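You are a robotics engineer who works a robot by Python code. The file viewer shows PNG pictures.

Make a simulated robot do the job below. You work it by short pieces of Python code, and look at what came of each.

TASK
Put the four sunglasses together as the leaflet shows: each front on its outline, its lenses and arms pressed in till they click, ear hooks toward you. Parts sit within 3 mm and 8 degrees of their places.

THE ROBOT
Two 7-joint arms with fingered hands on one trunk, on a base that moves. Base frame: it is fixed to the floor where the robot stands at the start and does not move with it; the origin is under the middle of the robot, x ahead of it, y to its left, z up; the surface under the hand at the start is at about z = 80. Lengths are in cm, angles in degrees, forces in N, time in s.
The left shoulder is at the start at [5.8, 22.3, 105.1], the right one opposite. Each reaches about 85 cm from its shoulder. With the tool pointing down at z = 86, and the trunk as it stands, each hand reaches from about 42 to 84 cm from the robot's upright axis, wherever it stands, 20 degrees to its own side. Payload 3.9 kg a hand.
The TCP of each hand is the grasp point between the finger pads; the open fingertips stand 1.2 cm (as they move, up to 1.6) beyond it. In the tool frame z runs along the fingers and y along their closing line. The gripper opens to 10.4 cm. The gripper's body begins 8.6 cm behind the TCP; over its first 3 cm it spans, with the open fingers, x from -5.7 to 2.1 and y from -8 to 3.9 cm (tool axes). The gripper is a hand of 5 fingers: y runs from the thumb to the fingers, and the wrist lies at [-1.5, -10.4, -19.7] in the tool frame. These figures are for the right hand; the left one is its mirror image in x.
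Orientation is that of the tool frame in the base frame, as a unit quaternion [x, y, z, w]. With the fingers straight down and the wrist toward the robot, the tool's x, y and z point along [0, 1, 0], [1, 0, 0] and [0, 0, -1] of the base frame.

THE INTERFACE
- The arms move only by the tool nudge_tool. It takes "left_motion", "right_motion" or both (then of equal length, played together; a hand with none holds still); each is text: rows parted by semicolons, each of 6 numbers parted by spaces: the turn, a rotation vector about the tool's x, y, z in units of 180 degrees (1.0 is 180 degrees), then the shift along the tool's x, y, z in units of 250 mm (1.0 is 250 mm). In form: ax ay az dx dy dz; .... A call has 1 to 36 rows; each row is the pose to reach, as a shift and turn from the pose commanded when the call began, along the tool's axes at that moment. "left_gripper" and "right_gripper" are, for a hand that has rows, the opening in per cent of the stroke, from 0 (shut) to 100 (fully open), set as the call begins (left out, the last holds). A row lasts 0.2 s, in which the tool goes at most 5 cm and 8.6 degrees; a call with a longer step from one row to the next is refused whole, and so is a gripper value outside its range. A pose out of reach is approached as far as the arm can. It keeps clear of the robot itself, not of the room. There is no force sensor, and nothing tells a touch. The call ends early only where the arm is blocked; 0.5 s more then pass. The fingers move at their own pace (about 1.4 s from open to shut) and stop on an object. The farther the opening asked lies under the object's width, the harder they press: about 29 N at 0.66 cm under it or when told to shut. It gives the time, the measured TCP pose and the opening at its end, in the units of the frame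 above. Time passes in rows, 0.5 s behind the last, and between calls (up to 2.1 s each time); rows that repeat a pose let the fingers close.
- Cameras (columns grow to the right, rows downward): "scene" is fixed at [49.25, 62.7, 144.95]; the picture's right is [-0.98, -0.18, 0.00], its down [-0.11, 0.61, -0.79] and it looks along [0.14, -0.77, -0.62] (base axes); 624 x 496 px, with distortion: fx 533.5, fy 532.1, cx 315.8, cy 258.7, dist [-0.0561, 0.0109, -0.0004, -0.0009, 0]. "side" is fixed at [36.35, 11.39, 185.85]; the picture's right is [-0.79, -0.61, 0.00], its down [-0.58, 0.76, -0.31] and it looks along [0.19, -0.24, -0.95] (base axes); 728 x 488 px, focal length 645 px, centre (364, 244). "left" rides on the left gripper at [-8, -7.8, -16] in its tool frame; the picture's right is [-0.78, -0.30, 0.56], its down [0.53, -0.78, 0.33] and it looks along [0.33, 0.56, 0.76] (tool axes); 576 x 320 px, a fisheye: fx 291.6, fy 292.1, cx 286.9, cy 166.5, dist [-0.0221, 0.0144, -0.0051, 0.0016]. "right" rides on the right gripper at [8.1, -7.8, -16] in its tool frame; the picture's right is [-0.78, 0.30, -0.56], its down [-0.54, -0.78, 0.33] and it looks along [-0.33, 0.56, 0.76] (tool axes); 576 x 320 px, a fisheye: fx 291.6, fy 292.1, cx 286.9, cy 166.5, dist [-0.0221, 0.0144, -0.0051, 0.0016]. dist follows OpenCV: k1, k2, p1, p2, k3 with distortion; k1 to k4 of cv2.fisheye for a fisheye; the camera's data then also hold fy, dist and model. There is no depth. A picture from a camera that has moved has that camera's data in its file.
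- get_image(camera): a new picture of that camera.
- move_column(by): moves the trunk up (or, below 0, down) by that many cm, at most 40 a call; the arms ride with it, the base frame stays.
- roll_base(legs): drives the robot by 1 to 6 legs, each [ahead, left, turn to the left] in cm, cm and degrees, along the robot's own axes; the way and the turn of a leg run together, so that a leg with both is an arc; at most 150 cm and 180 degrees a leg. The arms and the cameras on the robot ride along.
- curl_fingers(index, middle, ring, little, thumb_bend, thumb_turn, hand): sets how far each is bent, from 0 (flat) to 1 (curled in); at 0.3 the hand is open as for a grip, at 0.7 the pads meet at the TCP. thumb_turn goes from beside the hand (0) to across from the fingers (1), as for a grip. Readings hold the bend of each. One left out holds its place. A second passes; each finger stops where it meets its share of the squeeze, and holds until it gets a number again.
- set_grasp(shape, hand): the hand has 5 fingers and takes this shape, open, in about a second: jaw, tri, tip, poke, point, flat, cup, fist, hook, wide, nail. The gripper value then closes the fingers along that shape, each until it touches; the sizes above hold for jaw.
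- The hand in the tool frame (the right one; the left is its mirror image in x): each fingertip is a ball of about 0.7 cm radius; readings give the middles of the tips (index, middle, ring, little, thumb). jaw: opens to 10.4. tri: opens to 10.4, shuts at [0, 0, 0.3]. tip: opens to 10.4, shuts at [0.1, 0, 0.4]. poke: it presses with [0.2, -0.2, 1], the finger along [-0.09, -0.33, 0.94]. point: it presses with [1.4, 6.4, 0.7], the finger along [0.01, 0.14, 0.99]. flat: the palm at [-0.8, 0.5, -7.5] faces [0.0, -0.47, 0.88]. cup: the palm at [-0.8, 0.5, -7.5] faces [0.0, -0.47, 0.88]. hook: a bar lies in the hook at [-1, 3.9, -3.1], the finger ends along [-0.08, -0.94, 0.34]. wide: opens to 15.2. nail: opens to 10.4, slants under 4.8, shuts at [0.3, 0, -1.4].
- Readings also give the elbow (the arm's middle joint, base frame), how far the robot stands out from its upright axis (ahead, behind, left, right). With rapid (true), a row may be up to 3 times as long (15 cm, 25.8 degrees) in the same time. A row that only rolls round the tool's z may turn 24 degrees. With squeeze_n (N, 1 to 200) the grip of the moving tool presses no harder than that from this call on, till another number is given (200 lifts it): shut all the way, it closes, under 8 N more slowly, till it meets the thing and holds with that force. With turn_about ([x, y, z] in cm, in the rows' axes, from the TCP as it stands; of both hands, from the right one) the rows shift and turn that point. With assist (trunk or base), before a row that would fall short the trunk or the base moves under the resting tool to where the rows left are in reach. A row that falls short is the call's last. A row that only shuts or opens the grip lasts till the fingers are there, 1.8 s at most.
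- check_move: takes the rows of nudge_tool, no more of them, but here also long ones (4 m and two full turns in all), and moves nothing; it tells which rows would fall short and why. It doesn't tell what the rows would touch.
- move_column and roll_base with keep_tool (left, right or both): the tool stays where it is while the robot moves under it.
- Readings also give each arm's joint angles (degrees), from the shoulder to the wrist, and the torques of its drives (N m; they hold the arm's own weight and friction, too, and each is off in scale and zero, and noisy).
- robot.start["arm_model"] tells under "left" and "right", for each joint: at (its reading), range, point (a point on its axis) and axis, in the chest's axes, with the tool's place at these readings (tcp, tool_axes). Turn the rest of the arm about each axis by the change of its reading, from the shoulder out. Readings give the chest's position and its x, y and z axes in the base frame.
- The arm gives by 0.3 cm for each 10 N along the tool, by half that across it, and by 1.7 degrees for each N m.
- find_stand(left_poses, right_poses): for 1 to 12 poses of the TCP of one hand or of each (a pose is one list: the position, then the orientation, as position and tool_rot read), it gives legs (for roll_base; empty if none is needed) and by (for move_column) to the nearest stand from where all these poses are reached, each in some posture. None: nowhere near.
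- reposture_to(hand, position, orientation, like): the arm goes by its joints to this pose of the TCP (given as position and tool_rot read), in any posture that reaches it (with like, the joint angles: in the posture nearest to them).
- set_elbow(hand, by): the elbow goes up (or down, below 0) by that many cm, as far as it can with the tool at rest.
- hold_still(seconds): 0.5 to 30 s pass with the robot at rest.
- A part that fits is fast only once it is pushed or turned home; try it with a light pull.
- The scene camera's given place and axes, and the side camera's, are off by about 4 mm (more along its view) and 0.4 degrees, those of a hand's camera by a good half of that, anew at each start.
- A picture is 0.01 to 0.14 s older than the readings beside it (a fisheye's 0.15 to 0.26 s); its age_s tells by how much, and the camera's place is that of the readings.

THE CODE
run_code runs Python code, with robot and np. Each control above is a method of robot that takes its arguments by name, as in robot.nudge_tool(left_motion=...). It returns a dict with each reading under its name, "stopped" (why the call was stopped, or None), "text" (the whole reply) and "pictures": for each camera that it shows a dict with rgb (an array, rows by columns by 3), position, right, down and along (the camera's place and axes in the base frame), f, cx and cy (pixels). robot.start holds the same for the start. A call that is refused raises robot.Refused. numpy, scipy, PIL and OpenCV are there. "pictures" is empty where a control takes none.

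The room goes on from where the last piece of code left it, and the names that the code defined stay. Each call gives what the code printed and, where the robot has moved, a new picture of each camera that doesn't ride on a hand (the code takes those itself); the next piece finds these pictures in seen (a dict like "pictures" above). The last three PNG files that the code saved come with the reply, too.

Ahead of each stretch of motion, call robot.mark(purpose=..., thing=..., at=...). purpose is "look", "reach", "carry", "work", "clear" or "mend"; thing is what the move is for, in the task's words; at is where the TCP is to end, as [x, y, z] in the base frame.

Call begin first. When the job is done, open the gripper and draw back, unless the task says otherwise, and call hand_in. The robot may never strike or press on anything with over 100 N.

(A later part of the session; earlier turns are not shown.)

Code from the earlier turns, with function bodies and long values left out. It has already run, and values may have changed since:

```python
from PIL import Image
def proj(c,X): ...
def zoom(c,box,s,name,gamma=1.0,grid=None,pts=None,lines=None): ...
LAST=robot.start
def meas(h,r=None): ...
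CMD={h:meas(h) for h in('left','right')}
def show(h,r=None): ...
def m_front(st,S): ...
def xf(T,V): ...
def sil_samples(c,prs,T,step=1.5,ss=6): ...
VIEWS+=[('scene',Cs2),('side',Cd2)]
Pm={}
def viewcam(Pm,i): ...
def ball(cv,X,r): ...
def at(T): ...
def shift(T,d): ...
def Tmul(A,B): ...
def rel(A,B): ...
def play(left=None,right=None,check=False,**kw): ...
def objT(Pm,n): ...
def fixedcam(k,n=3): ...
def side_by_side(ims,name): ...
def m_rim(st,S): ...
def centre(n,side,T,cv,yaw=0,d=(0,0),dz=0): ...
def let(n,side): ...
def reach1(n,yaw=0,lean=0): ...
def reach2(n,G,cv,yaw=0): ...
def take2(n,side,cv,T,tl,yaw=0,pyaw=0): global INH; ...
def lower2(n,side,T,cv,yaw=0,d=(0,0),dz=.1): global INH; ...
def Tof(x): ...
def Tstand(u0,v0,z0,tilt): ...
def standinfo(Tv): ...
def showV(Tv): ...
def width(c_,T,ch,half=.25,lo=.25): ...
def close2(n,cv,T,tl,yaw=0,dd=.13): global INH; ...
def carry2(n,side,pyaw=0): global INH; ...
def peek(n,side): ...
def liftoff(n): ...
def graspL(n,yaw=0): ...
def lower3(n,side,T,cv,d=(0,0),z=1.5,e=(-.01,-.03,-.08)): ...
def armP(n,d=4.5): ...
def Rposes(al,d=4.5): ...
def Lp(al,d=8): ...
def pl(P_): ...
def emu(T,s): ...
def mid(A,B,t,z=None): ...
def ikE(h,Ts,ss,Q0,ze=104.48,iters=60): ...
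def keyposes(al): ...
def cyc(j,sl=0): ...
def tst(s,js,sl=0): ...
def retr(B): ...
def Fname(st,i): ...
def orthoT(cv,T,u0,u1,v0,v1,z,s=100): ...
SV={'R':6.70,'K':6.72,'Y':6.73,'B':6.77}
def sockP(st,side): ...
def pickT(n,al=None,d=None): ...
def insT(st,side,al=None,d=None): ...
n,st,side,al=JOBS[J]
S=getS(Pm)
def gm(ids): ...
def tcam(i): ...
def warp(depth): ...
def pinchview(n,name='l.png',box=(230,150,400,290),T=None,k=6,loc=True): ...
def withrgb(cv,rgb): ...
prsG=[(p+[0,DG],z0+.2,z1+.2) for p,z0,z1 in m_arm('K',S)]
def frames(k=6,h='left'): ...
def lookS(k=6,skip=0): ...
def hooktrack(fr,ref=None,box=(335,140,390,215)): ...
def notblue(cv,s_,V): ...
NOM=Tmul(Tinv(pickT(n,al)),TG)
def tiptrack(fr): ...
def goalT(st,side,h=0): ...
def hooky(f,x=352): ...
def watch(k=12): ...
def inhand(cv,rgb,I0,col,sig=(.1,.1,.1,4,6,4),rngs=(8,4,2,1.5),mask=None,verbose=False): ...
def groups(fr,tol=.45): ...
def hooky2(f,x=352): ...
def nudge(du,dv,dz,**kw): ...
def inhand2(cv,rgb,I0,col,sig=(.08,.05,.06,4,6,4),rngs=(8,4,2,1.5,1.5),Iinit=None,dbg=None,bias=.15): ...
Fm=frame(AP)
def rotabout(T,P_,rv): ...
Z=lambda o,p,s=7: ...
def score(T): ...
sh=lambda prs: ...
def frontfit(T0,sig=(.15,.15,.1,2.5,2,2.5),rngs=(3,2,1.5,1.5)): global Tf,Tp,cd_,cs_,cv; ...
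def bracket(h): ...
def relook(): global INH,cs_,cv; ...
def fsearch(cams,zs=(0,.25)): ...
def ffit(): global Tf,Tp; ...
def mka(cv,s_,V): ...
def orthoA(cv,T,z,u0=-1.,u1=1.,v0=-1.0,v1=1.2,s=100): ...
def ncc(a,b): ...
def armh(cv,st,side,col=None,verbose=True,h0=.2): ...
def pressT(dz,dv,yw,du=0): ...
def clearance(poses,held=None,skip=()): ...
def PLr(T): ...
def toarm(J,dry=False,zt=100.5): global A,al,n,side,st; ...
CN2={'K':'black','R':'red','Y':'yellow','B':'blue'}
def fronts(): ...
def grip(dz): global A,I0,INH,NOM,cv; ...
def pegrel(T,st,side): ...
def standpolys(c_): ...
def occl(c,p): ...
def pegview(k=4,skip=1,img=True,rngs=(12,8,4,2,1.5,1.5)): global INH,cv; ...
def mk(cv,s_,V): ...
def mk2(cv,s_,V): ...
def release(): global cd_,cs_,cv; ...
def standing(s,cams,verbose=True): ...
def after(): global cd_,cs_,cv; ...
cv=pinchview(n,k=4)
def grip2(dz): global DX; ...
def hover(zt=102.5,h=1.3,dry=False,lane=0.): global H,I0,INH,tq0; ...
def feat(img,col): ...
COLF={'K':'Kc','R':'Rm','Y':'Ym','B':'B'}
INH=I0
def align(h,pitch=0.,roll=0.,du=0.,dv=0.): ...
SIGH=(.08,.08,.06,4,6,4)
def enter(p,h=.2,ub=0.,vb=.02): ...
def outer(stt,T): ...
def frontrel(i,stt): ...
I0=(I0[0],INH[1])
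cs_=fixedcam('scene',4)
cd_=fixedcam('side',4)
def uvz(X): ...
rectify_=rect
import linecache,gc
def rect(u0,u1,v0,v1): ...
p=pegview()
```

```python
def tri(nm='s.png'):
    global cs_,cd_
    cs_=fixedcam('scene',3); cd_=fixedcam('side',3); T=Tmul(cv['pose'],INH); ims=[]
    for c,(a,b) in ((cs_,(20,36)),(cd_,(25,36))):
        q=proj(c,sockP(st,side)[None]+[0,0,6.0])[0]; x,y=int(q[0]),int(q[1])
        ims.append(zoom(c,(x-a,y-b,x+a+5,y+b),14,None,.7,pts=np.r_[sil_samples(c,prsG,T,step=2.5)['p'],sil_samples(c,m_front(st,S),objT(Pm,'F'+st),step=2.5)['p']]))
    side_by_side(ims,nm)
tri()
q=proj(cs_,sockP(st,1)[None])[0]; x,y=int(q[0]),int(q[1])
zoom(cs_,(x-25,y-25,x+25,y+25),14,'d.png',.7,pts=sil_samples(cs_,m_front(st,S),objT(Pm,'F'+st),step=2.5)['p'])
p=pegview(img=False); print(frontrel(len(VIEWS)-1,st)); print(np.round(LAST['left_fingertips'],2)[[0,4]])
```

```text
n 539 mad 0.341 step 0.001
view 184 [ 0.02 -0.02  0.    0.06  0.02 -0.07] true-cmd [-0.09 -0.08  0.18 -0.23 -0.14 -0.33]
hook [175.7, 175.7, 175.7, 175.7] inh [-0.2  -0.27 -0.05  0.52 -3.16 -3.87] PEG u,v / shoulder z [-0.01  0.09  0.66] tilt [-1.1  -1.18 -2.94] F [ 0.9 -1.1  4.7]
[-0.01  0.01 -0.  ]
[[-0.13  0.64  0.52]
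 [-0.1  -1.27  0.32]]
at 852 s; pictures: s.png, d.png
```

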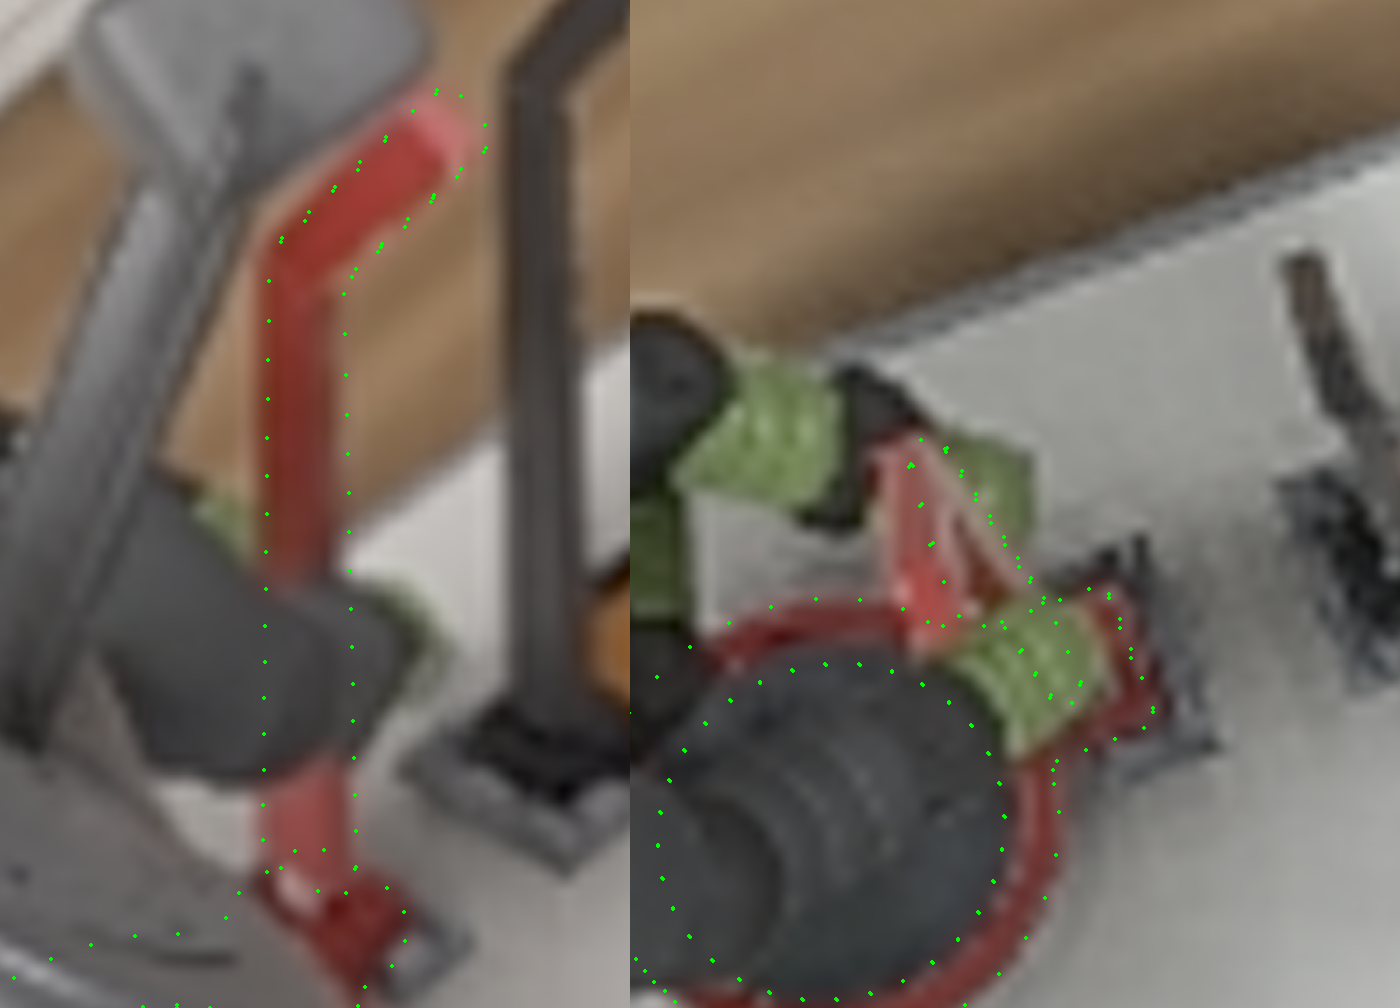

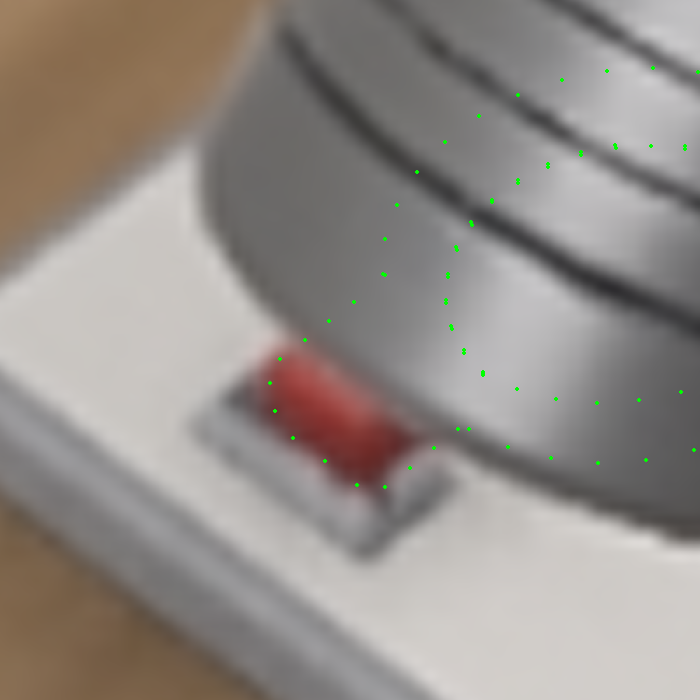

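```python
def ycc(rgb):
    a=np.asarray(rgb,np.float32); Y=a@np.array([.299,.587,.114],np.float32); return Y,(a[...,0]-Y)*.713,(a[...,2]-Y)*.564
cs_=fixedcam('scene',4); cd_=fixedcam('side',4); p=pegview(img=False); T=Tmul(cv['pose'],INH)
tp=xf(cv['pose'],np.array(LAST['left_fingertips']))
for c,(a,b,s_),nm in ((cs_,(16,38,14),'s.png'),(cd_,(16,22,14),'d.png')):
    q=proj(c,sockP(st,side)[None]+[0,0,5.5])[0]; x,y=int(q[0]),int(q[1]); Y,Cr,Cb=ycc(c['rgb']); pts=np.r_[sil_samples(c,prsG,T,step=2.5)['p'],sil_samples(c,m_front(st,S),objT(Pm,'F'+st),step=2.5)['p']]
    ims=[zoom(np.dstack([g]*3),(x-a,y-b,x+a+3,y+b),s_,None,1,pts=pts,lines=[ball(c,tp[0],.68),ball(c,tp[4],.78)]) for g in (np.clip((Y-30)*1.7,0,255),np.clip(Cr*4+60,0,255))]
    ims.append(zoom(c,(x-a,y-b,x+a+3,y+b),s_,None,.7))
    side_by_side(ims,nm)
print({k:round(float(v),2) for k,v in Pm.items() if isinstance(k,tuple) and k[0] in('bias','scene','side','left')})
```

```text
n 524 mad 0.336 step 0.001
view 185 [ 0.02 -0.02 -0.    0.06  0.01 -0.05] true-cmd [-0.09 -0.08  0.18 -0.22 -0.15 -0.3 ]
hook [167.9, 167.9, 168.1, 168.1] inh [-0.06 -0.33 -0.   -0.18 -0.69 -2.5 ] PEG u,v / shoulder z [0.02 0.07 0.71] tilt [-1.79  1.28 -1.6 ] F [ 0.9 -1.1  4.7]
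{('scene', 0): -0.25, ('scene', 1): 0.05, ('scene', 2): 0.4, ('scene', 3): -0.46, ('scene', 4): 0.07, ('scene', 5): 0.36, ('bias', 'scene', 'R'): 0.2, ('bias', 'scene', 'Y'): 0.29, ('bias', 'scene', 'B'): 0.18, ('bias', 'scene', 'K'): 0.09, ('bias', 'scene', 'pink'): 0.13, ('bias', 'scene', 'green'): 0.14, ('bias', 'scene', 'orange'): 0.25, ('bias', 'scene', 'grey'): 0.13, ('side', 0): -0.5, ('side', 1): -0.0, ('side', 2): 0.42, ('side', 3): 0.13, ('side', 4): 0.42, ('side', 5): -0.01, ('bias', 'side', 'R'): 0.11, ('bias', 'side', 'Y'): 0.21, ('bias', 'side', 'B'): 0.01, ('bias', 'side', 'K'): -0.0, ('bias', 'side', 'pink'): 0.14, ('bias', 'side', 'green'): 0.01, ('bias', 'side', 'orange'): 0.04, ('bias', 'side', 'grey'): 0.09, ('left', 0): 0.14, ('left', 1): 0.26, ('left', 2): -0.17, ('left', 3): 0.13, ('left', 4): -0.12, ('left', 5): 0.03, ('bias', 'left', 'R'): 0.24, ('bias', 'left', 'Y'): 0.31, ('bias', 'left', 'B'): 0.26, ('bias', 'left', 'K'): 0.17, ('bias', 'left', 'pink'): 0.0, ('bias', 'left', 'green'): 0.0, ('bias', 'left', 'orange'): 0.0, ('bias', 'left', 'grey'): 0.0, ('bias', 'right', 'R'): 0.33, ('bias', 'right', 'Y'): 0.12, ('bias', 'right', 'B'): 0.18, ('bias', 'right', 'K'): 0.26, ('bias', 'right', 'pink'): 0.15, ('bias', 'right', 'green'): 0.16, ('bias', 'right', 'orange'): 0.11, ('bias', 'right', 'grey'): 0.06, ('bias', 'left', 'Kc'): 0.2, ('bias', 'scene', 'oR'): 0.0, ('bias', 'side', 'oR'): 0.0, ('bias', 'left', 'oR'): 0.0, ('bias', 'scene', 'Kc'): 0.09, ('bias', 'side', 'Kc'): -0.0, ('bias', 'scene', 'Rm'): 0.2, ('bias', 'scene', 'Ym'): 0.29, ('bias', 'side', 'Rm'): 0.11, ('bias', 'side', 'Ym'): 0.21, ('bias', 'left', 'Rm'): 0.24, ('bias', 'left', 'Ym'): 0.31}
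at 860 s; pictures: s.png, d.png
```

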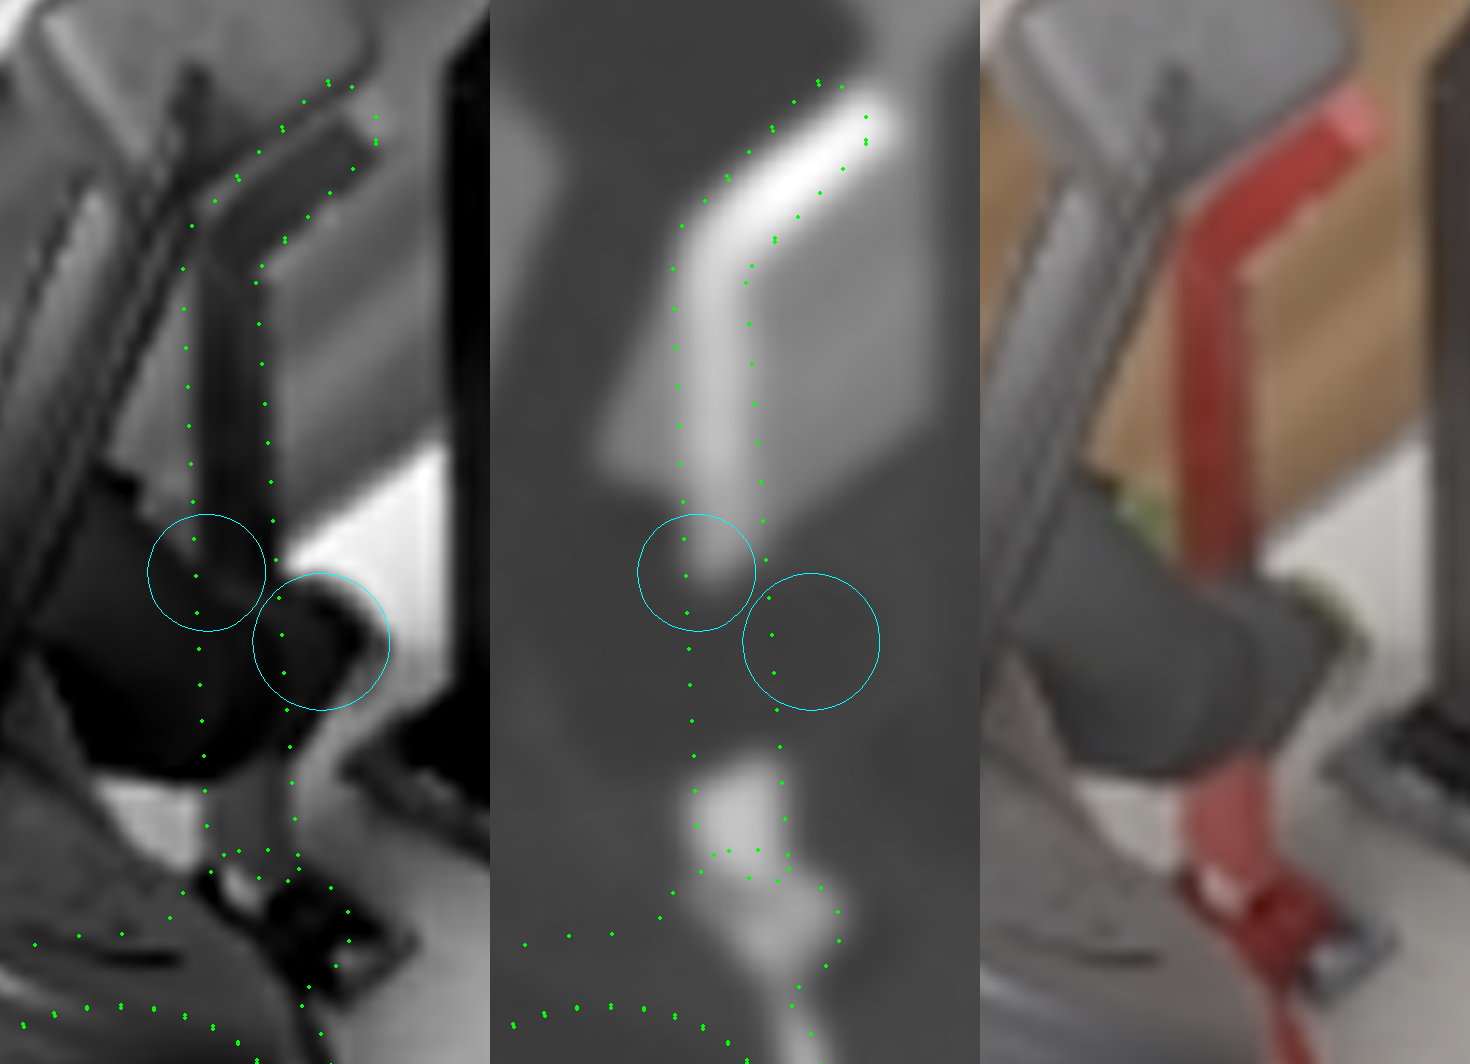

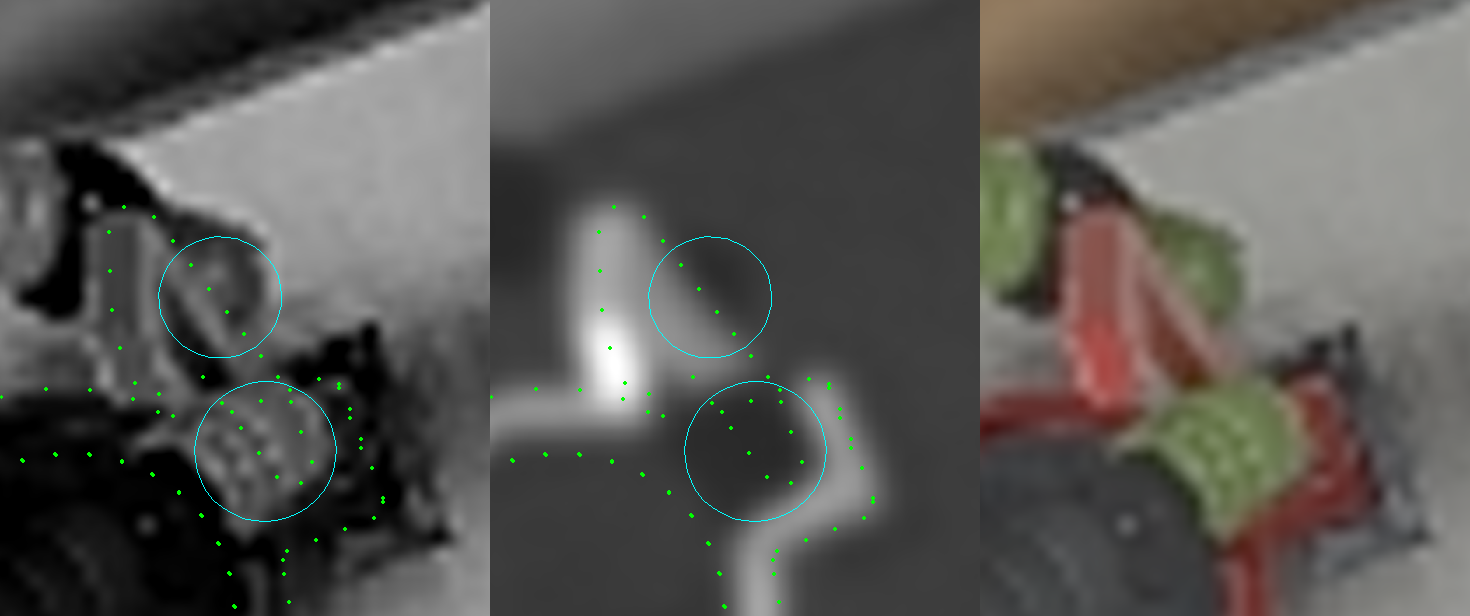

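```python
best={}
for i,(nm,c) in enumerate(VIEWS):
    if nm not in('left','right') or ('v',i,0) not in Pm: continue
    c_=viewcam(Pm,i)
    for s_ in 'RYB':
      for sd in(-1,1):
        Ta=objT(Pm,Fname(s_,i)); X=xf(Ta,np.array([[.61,sd*SV[s_],.94]])); D=X[0]-c_['position']; d=np.linalg.norm(D)
        if D@np.array(c_['along'])<.5*d: continue
        q=proj(c_,X)[0]
        if 20<q[0]<556 and 20<q[1]<300:
            px=np.asarray(c_['rgb'])[int(q[1])-5:int(q[1])+6,int(q[0])-5:int(q[0])+6].reshape(-1,3).mean(0)
            if px.max()-px.min()>40 and (s_!='R' or px[0]>px[1]+40) and (s_!='B' or px[2]>px[0]+30) and (s_!='Y' or px[0]>px[2]+60): best.setdefault((s_,sd),[]).append((round(d/(-D[2]/d),1),i,round(d,1)))
ims=[]
for k in best:
    best[k].sort(); print(k,best[k][:3])
    row=[]
    for _,i,d in best[k][:2]:
        Ta=objT(Pm,Fname(k[0],i)); row.append(rectify_(viewcam(Pm,i),(xf(Ta,np.array([.61,k[1]*SV[k[0]],.94])),Ta[1]),(-1,1),(-1,1),0,s=120))
    im=Image.new('RGB',(240,480)); [im.paste(r,(0,240*j)) for j,r in enumerate(row)]; ims.append(im)
side_by_side(ims,'l.png')
```

```text
Traceback (most recent call last):
  File "code238", line 7, in <module>
    Ta=objT(Pm,Fname(s_,i)); X=xf(Ta,np.array([[.61,sd*SV[s_],.94]])); D=X[0]-c_['position']; d=np.linalg.norm(D)
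  File "code31", line 8, in objT
    if n[0]=='O': return outlineT(n[1],[Pm[('plate',j)] for j in range(4)],Pm)
       ~^^^
TypeError: 'NoneType' object is not subscriptable
at 860 s; pictures: none, as the robot has not moved
```

```python
best={}
for i,(nm,c) in enumerate(VIEWS):
    if nm not in('left','right') or ('v',i,0) not in Pm: continue
    c_=viewcam(Pm,i)
    for s_ in 'RYB':
      if Fname(s_,i) is None: continue
      for sd in(-1,1):
        Ta=objT(Pm,Fname(s_,i)); X=xf(Ta,np.array([[.61,sd*SV[s_],.94]])); D=X[0]-c_['position']; d=np.linalg.norm(D)
        if D@np.array(c_['along'])<.5*d: continue
        q=proj(c_,X)[0]
        if 20<q[0]<556 and 20<q[1]<300:
            px=np.asarray(c_['rgb'])[int(q[1])-5:int(q[1])+6,int(q[0])-5:int(q[0])+6].reshape(-1,3).mean(0)
            if px.max()-px.min()>40 and (s_!='R' or px[0]>px[1]+40) and (s_!='B' or px[2]>px[0]+30) and (s_!='Y' or px[0]>px[2]+60): best.setdefault((s_,sd),[]).append((round(d/(-D[2]/d),1),i,round(d,1),np.round(-D@Ta[1],0).tolist()))
ims=[]
for k in best:
    best[k].sort(); print(k,[(int(b[1]),float(b[2]),b[3]) for b in best[k][:4]])
    row=[]
    for _,i,d,_2 in best[k][:4]:
        Ta=objT(Pm,Fname(k[0],i)); row.append(rectify_(viewcam(Pm,i),(xf(Ta,np.array([.61,k[1]*SV[k[0]],.94])),Ta[1]),(-1,1),(-1,1),0,s=120))
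    im=Image.new('RGB',(240,960)); [im.paste(r,(0,240*j)) for j,r in enumerate(row)]; ims.append(im)
side_by_side(ims,'l.png')
```

```text
('R', -1) [(41, 18.5, [-8.0, 0.0, 17.0]), (42, 18.5, [-8.0, 0.0, 17.0]), (40, 19.7, [-8.0, 0.0, 18.0]), (34, 18.7, [-8.0, -6.0, 16.0])]
('R', 1) [(69, 18.3, [-8.0, 0.0, 17.0]), (68, 19.0, [-8.0, 1.0, 17.0]), (65, 19.5, [-10.0, 2.0, 16.0]), (66, 19.5, [-10.0, 2.0, 16.0])]
('B', -1) [(101, 17.6, [-5.0, 4.0, 16.0]), (97, 18.5, [-7.0, 4.0, 17.0]), (99, 18.5, [-7.0, 4.0, 17.0]), (95, 18.6, [-7.0, 4.0, 17.0])]
('B', 1) [(67, 16.4, [-0.0, 2.0, 16.0]), (64, 16.5, [-0.0, 2.0, 16.0]), (65, 16.5, [0.0, 2.0, 16.0]), (66, 16.5, [0.0, 2.0, 16.0])]
('Y', -1) [(27, 23.7, [-11.0, 7.0, 20.0]), (133, 28.5, [-11.0, -8.0, 25.0])]
('Y', 1) [(34, 16.2, [2.0, -2.0, 16.0]), (35, 16.6, [2.0, -2.0, 16.0]), (32, 16.7, [2.0, -2.0, 16.0]), (33, 16.6, [2.0, -2.0, 16.0])]
at 860 s; pictures: l.png
```

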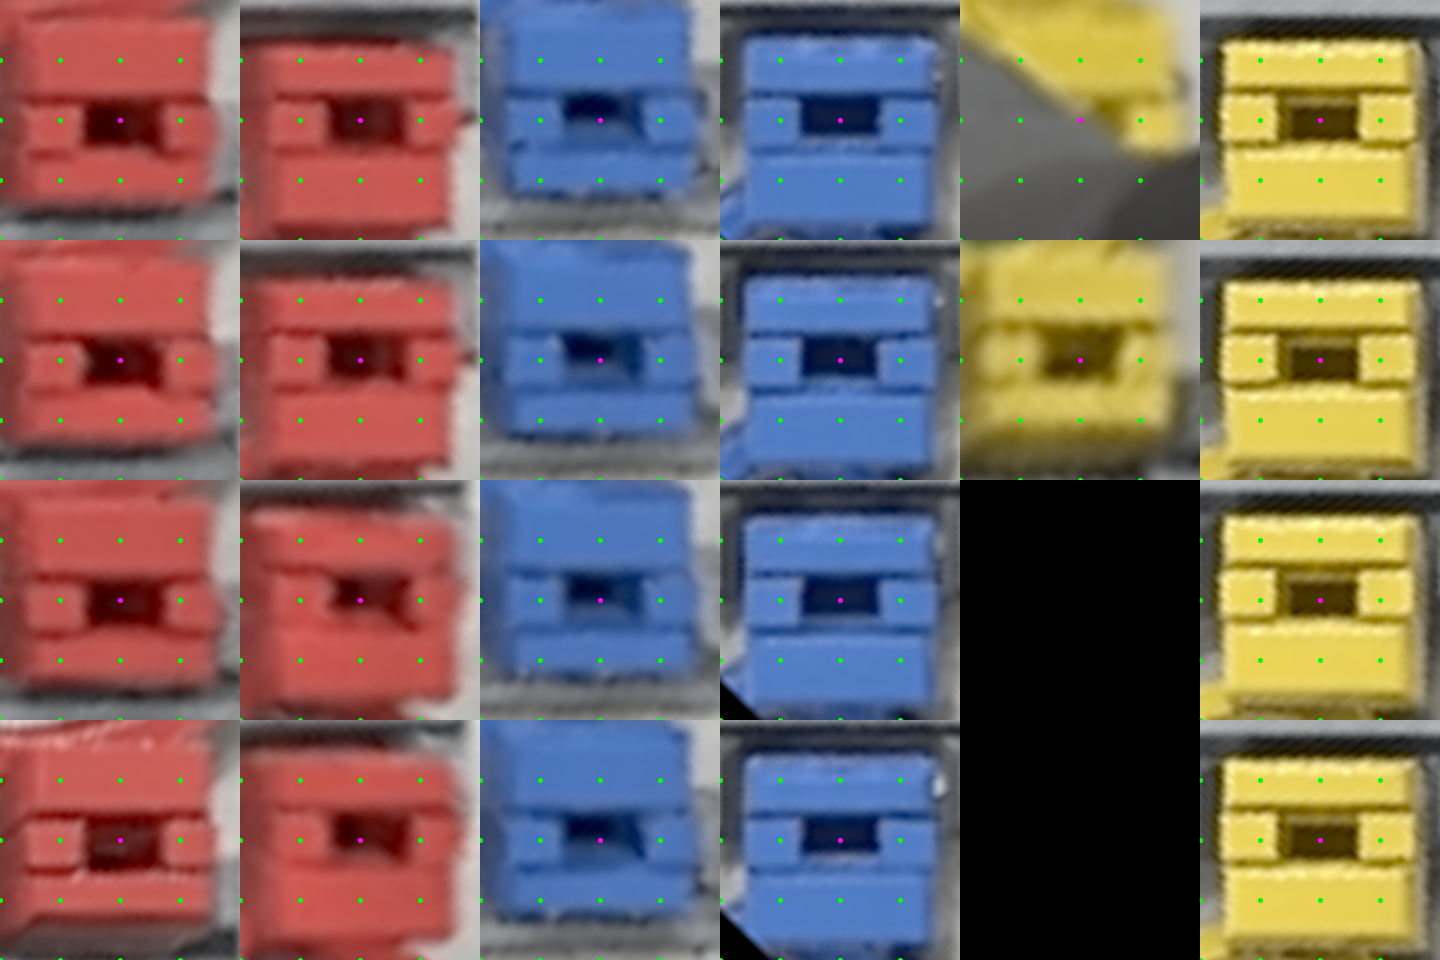

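```python
print(type(prsG),len(prsG)); [print(np.round(pr[0],2).tolist(),pr[1:]) for pr in prsG]
def wire(c,T,prs=None):
    L=[]
    for poly,z0,z1 in (prs or prsG):
        P=np.array(poly)
        for z in(z0,z1): L.append(proj(c,xf(T,np.c_[np.r_[P,P[:1]],np.full(len(P)+1,z)])))
        for q in P: L.append(proj(c,xf(T,np.array([[*q,z0],[*q,z1]]))))
    return L
def snap3(nl=2):
    a=frames(nl); d=fixedcam('side',1); s=fixedcam('scene',1); b=frames(nl); return a,d,s,b
for k in range(6):
    a,d,s,b=snap3(); hy=[hooky2(x) for x in a+b]; print(np.round(hy,1))
    if np.ptp(hy)<.6: break
rgb=np.mean([x['rgb'] for x in a+b],0); cvx=withrgb(cv,rgb); I=inhand2(cvx,rgb,(I0[0],INH[1]),COLF[st],sig=SIGH,rngs=(12,8,4,2,1.5,1.5)); T=Tmul(cv['pose'],I); print(rel(I,NOM),pegrel(T,st,side))
I_=inhand2(cvx,rgb,I,COLF[st],sig=(.5,.5,.5,6,6,6),rngs=(4,2,1.5,1.5,1.5)); print('weak prior',rel(I_,NOM),pegrel(Tmul(cv['pose'],I_),st,side))
q=proj(d,sockP(st,side)[None]+[0,0,8.5])[0]; x,y=int(q[0]),int(q[1]); g=np.dstack([np.clip((ycc(d['rgb'])[0]-30)*1.7,0,255)]*3)
side_by_side([zoom(g,(x-10,y-13,x+13,y+15),30,None,1,lines=wire(d,T)),zoom(g,(x-10,y-13,x+13,y+15),30,None,1)],'d.png')
zoom(np.dstack([np.clip((ycc(rgb)[0]-30)*2.2,0,255)]*3),(270,150,390,240),12,'l.png',1,lines=wire(cv,T))
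```

```text
<class 'list'> 11
[[0.57, 4.5], [-0.57, 4.5], [-0.55, 3.31], [0.55, 3.31]] (np.float64(-0.17775547854382034), 0.2)
[[0.55, 3.31], [-0.55, 3.31], [-0.53, 2.11], [0.52, 2.11]] (np.float64(-0.17775547854382034), 0.2)
[[0.52, 2.11], [-0.53, 2.11], [-0.51, 0.92], [0.49, 0.92]] (np.float64(-0.17775547854382034), 0.2)
[[0.49, 0.92], [-0.51, 0.92], [-0.49, -0.28], [0.46, -0.28]] (np.float64(-0.17775547854382034), 0.2)
[[0.46, -0.28], [-0.49, -0.28], [-0.47, -1.47], [0.43, -1.47]] (np.float64(-0.17775547854382034), 0.2)
[[0.43, -1.47], [-0.47, -1.47], [-0.45, -2.66], [0.4, -2.66]] (np.float64(-0.17775547854382034), 0.2)
[[0.4, -2.66], [-0.45, -2.66], [-0.43, -3.86], [0.37, -3.86]] (np.float64(-0.17775547854382034), 0.2)
[[0.37, -3.86], [-0.43, -3.86], [-0.41, -5.05], [0.35, -5.05]] (np.float64(-0.17775547854382034), 0.2)
[[0.35, -5.21], [-0.33, -4.76], [-1.1, -5.94], [-0.43, -6.38]] (np.float64(-0.17775547854382034), 0.2)
[[-0.43, -6.38], [-1.1, -5.94], [-1.83, -7.05], [-1.16, -7.49]] (np.float64(-0.17775547854382034), 0.2)
[[-1.16, -7.49], [-1.83, -7.05], [-2.56, -8.16], [-1.89, -8.61]] (np.float64(-0.17775547854382034), 0.2)
[168.1 168.1 168.1 168.1]
[-0.07 -0.35  0.   -0.07 -0.83 -2.55] [0.02 0.08 0.73]
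weak prior [-0.25 -0.61  0.14 -0.42  0.14 -2.7 ] [-0.14  0.21  0.99]
at 865 s; pictures: d.png, l.png
```

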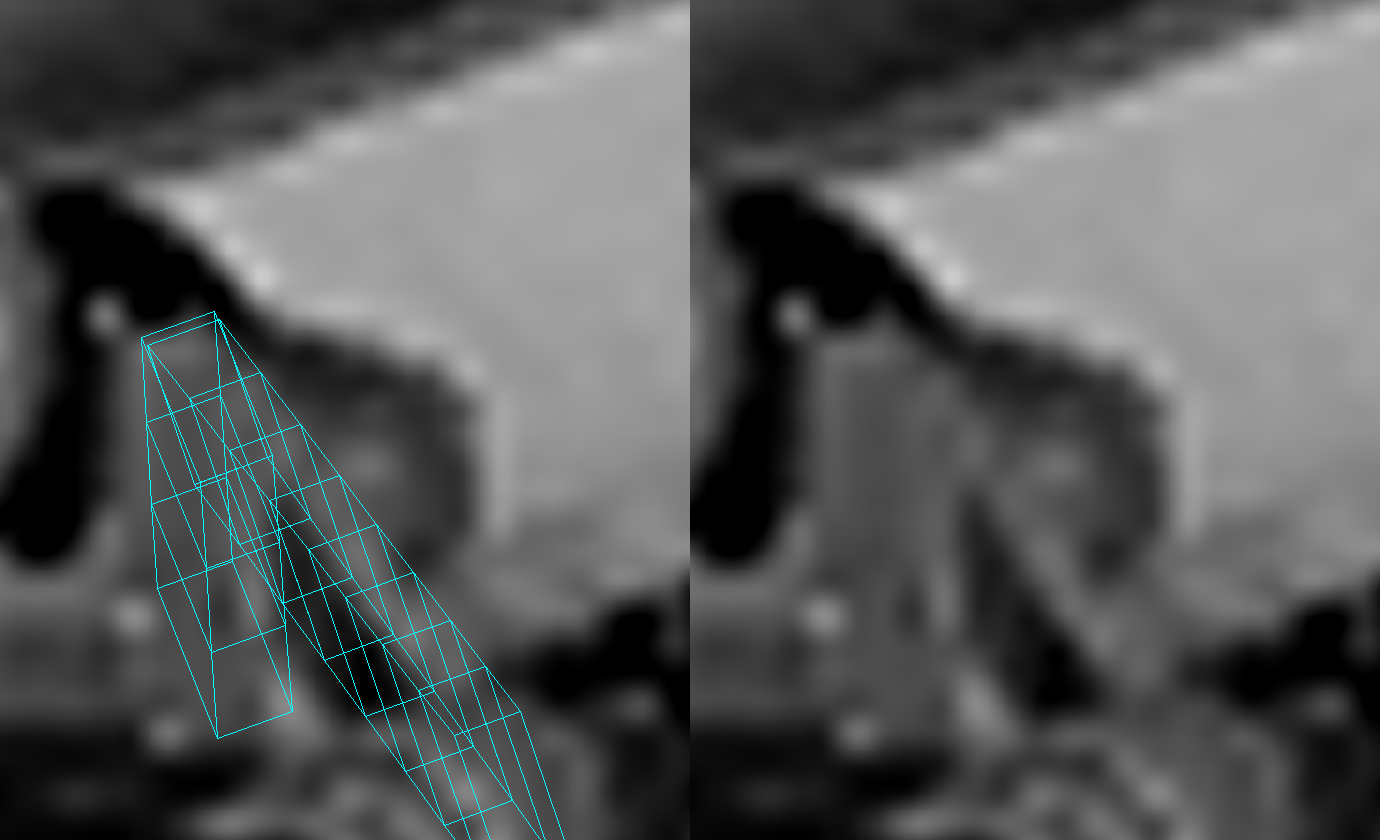

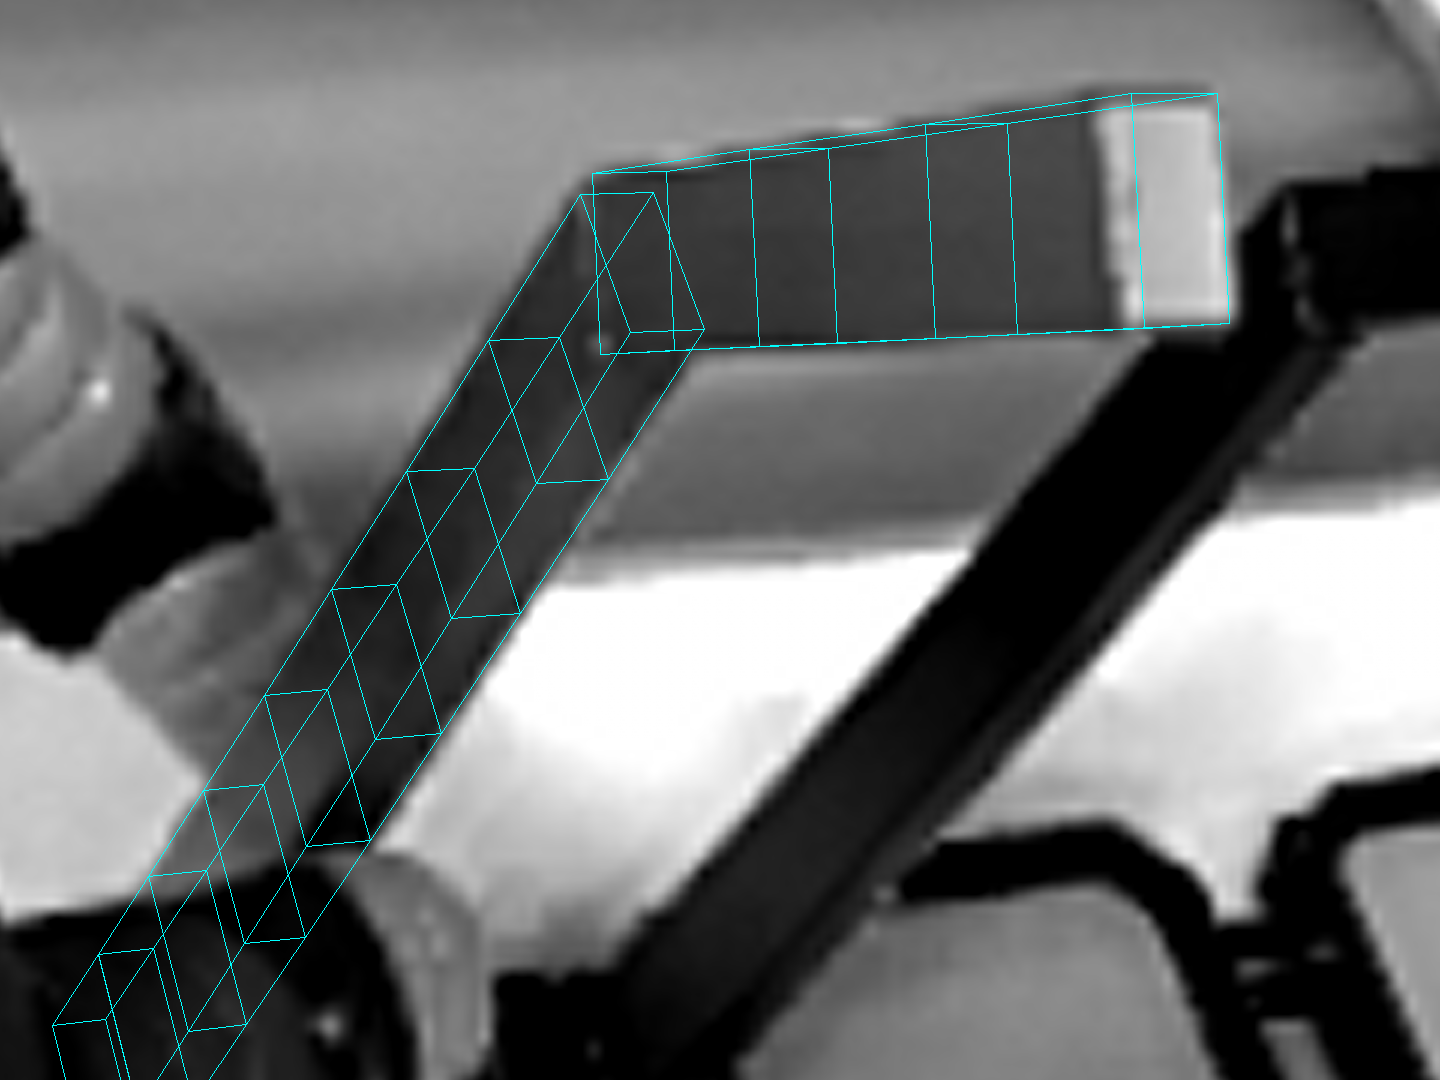

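```python
SV['R']=6.72
C0=CMD['left']; m0=meas('left')
robot.mark(purpose='work',thing=CN2[st]+' arm',at=at(shift(C0,Fm@np.array([0,-.15,-.1]))))
seq=[(0,0,.12),(0,-.02,.22),(0,-.06,.24),(0,-.11,.24),(0,-.16,.23),(0,-.2,.2),(0,-.22,.14),(0,-.2,.06),(0,-.18,-.02),(0,-.17,-.08),(0,-.17,-.08)]
play(left=[shift(C0,Fm@np.array(x)) for x in seq]); show('left'); print(np.round((meas('left')[0]-m0[0])@Fm,2))
p=pegview()
```

```text
left t 867.8 pos [66.19  0.1  88.04] meas-cmd [ 0.03 -0.13  0.44] [-0.29 -0.17 -0.27] w 0.54 q [149.7, 122.8, -116.4, 85.7, 114.6, -69.8, 7.5]
[ 0.23 -0.13  0.25]
n 546 mad 0.327 step 0.0
view 186 [-0.12 -0.03 -0.13  0.1  -0.01 -0.02] true-cmd [-0.05 -0.16  0.28 -0.17 -0.14 -0.27]
hook [166.3, 166.3, 166.3, 166.4] inh [-0.02 -0.36 -0.08  2.08 -1.96 -1.94] PEG u,v / shoulder z [ 0.09 -0.01  0.75] tilt [ 0.54  0.01 -1.04] F [ 0.8 -2.1  5.2]
at 871 s; pictures: scene, side, l.png
```

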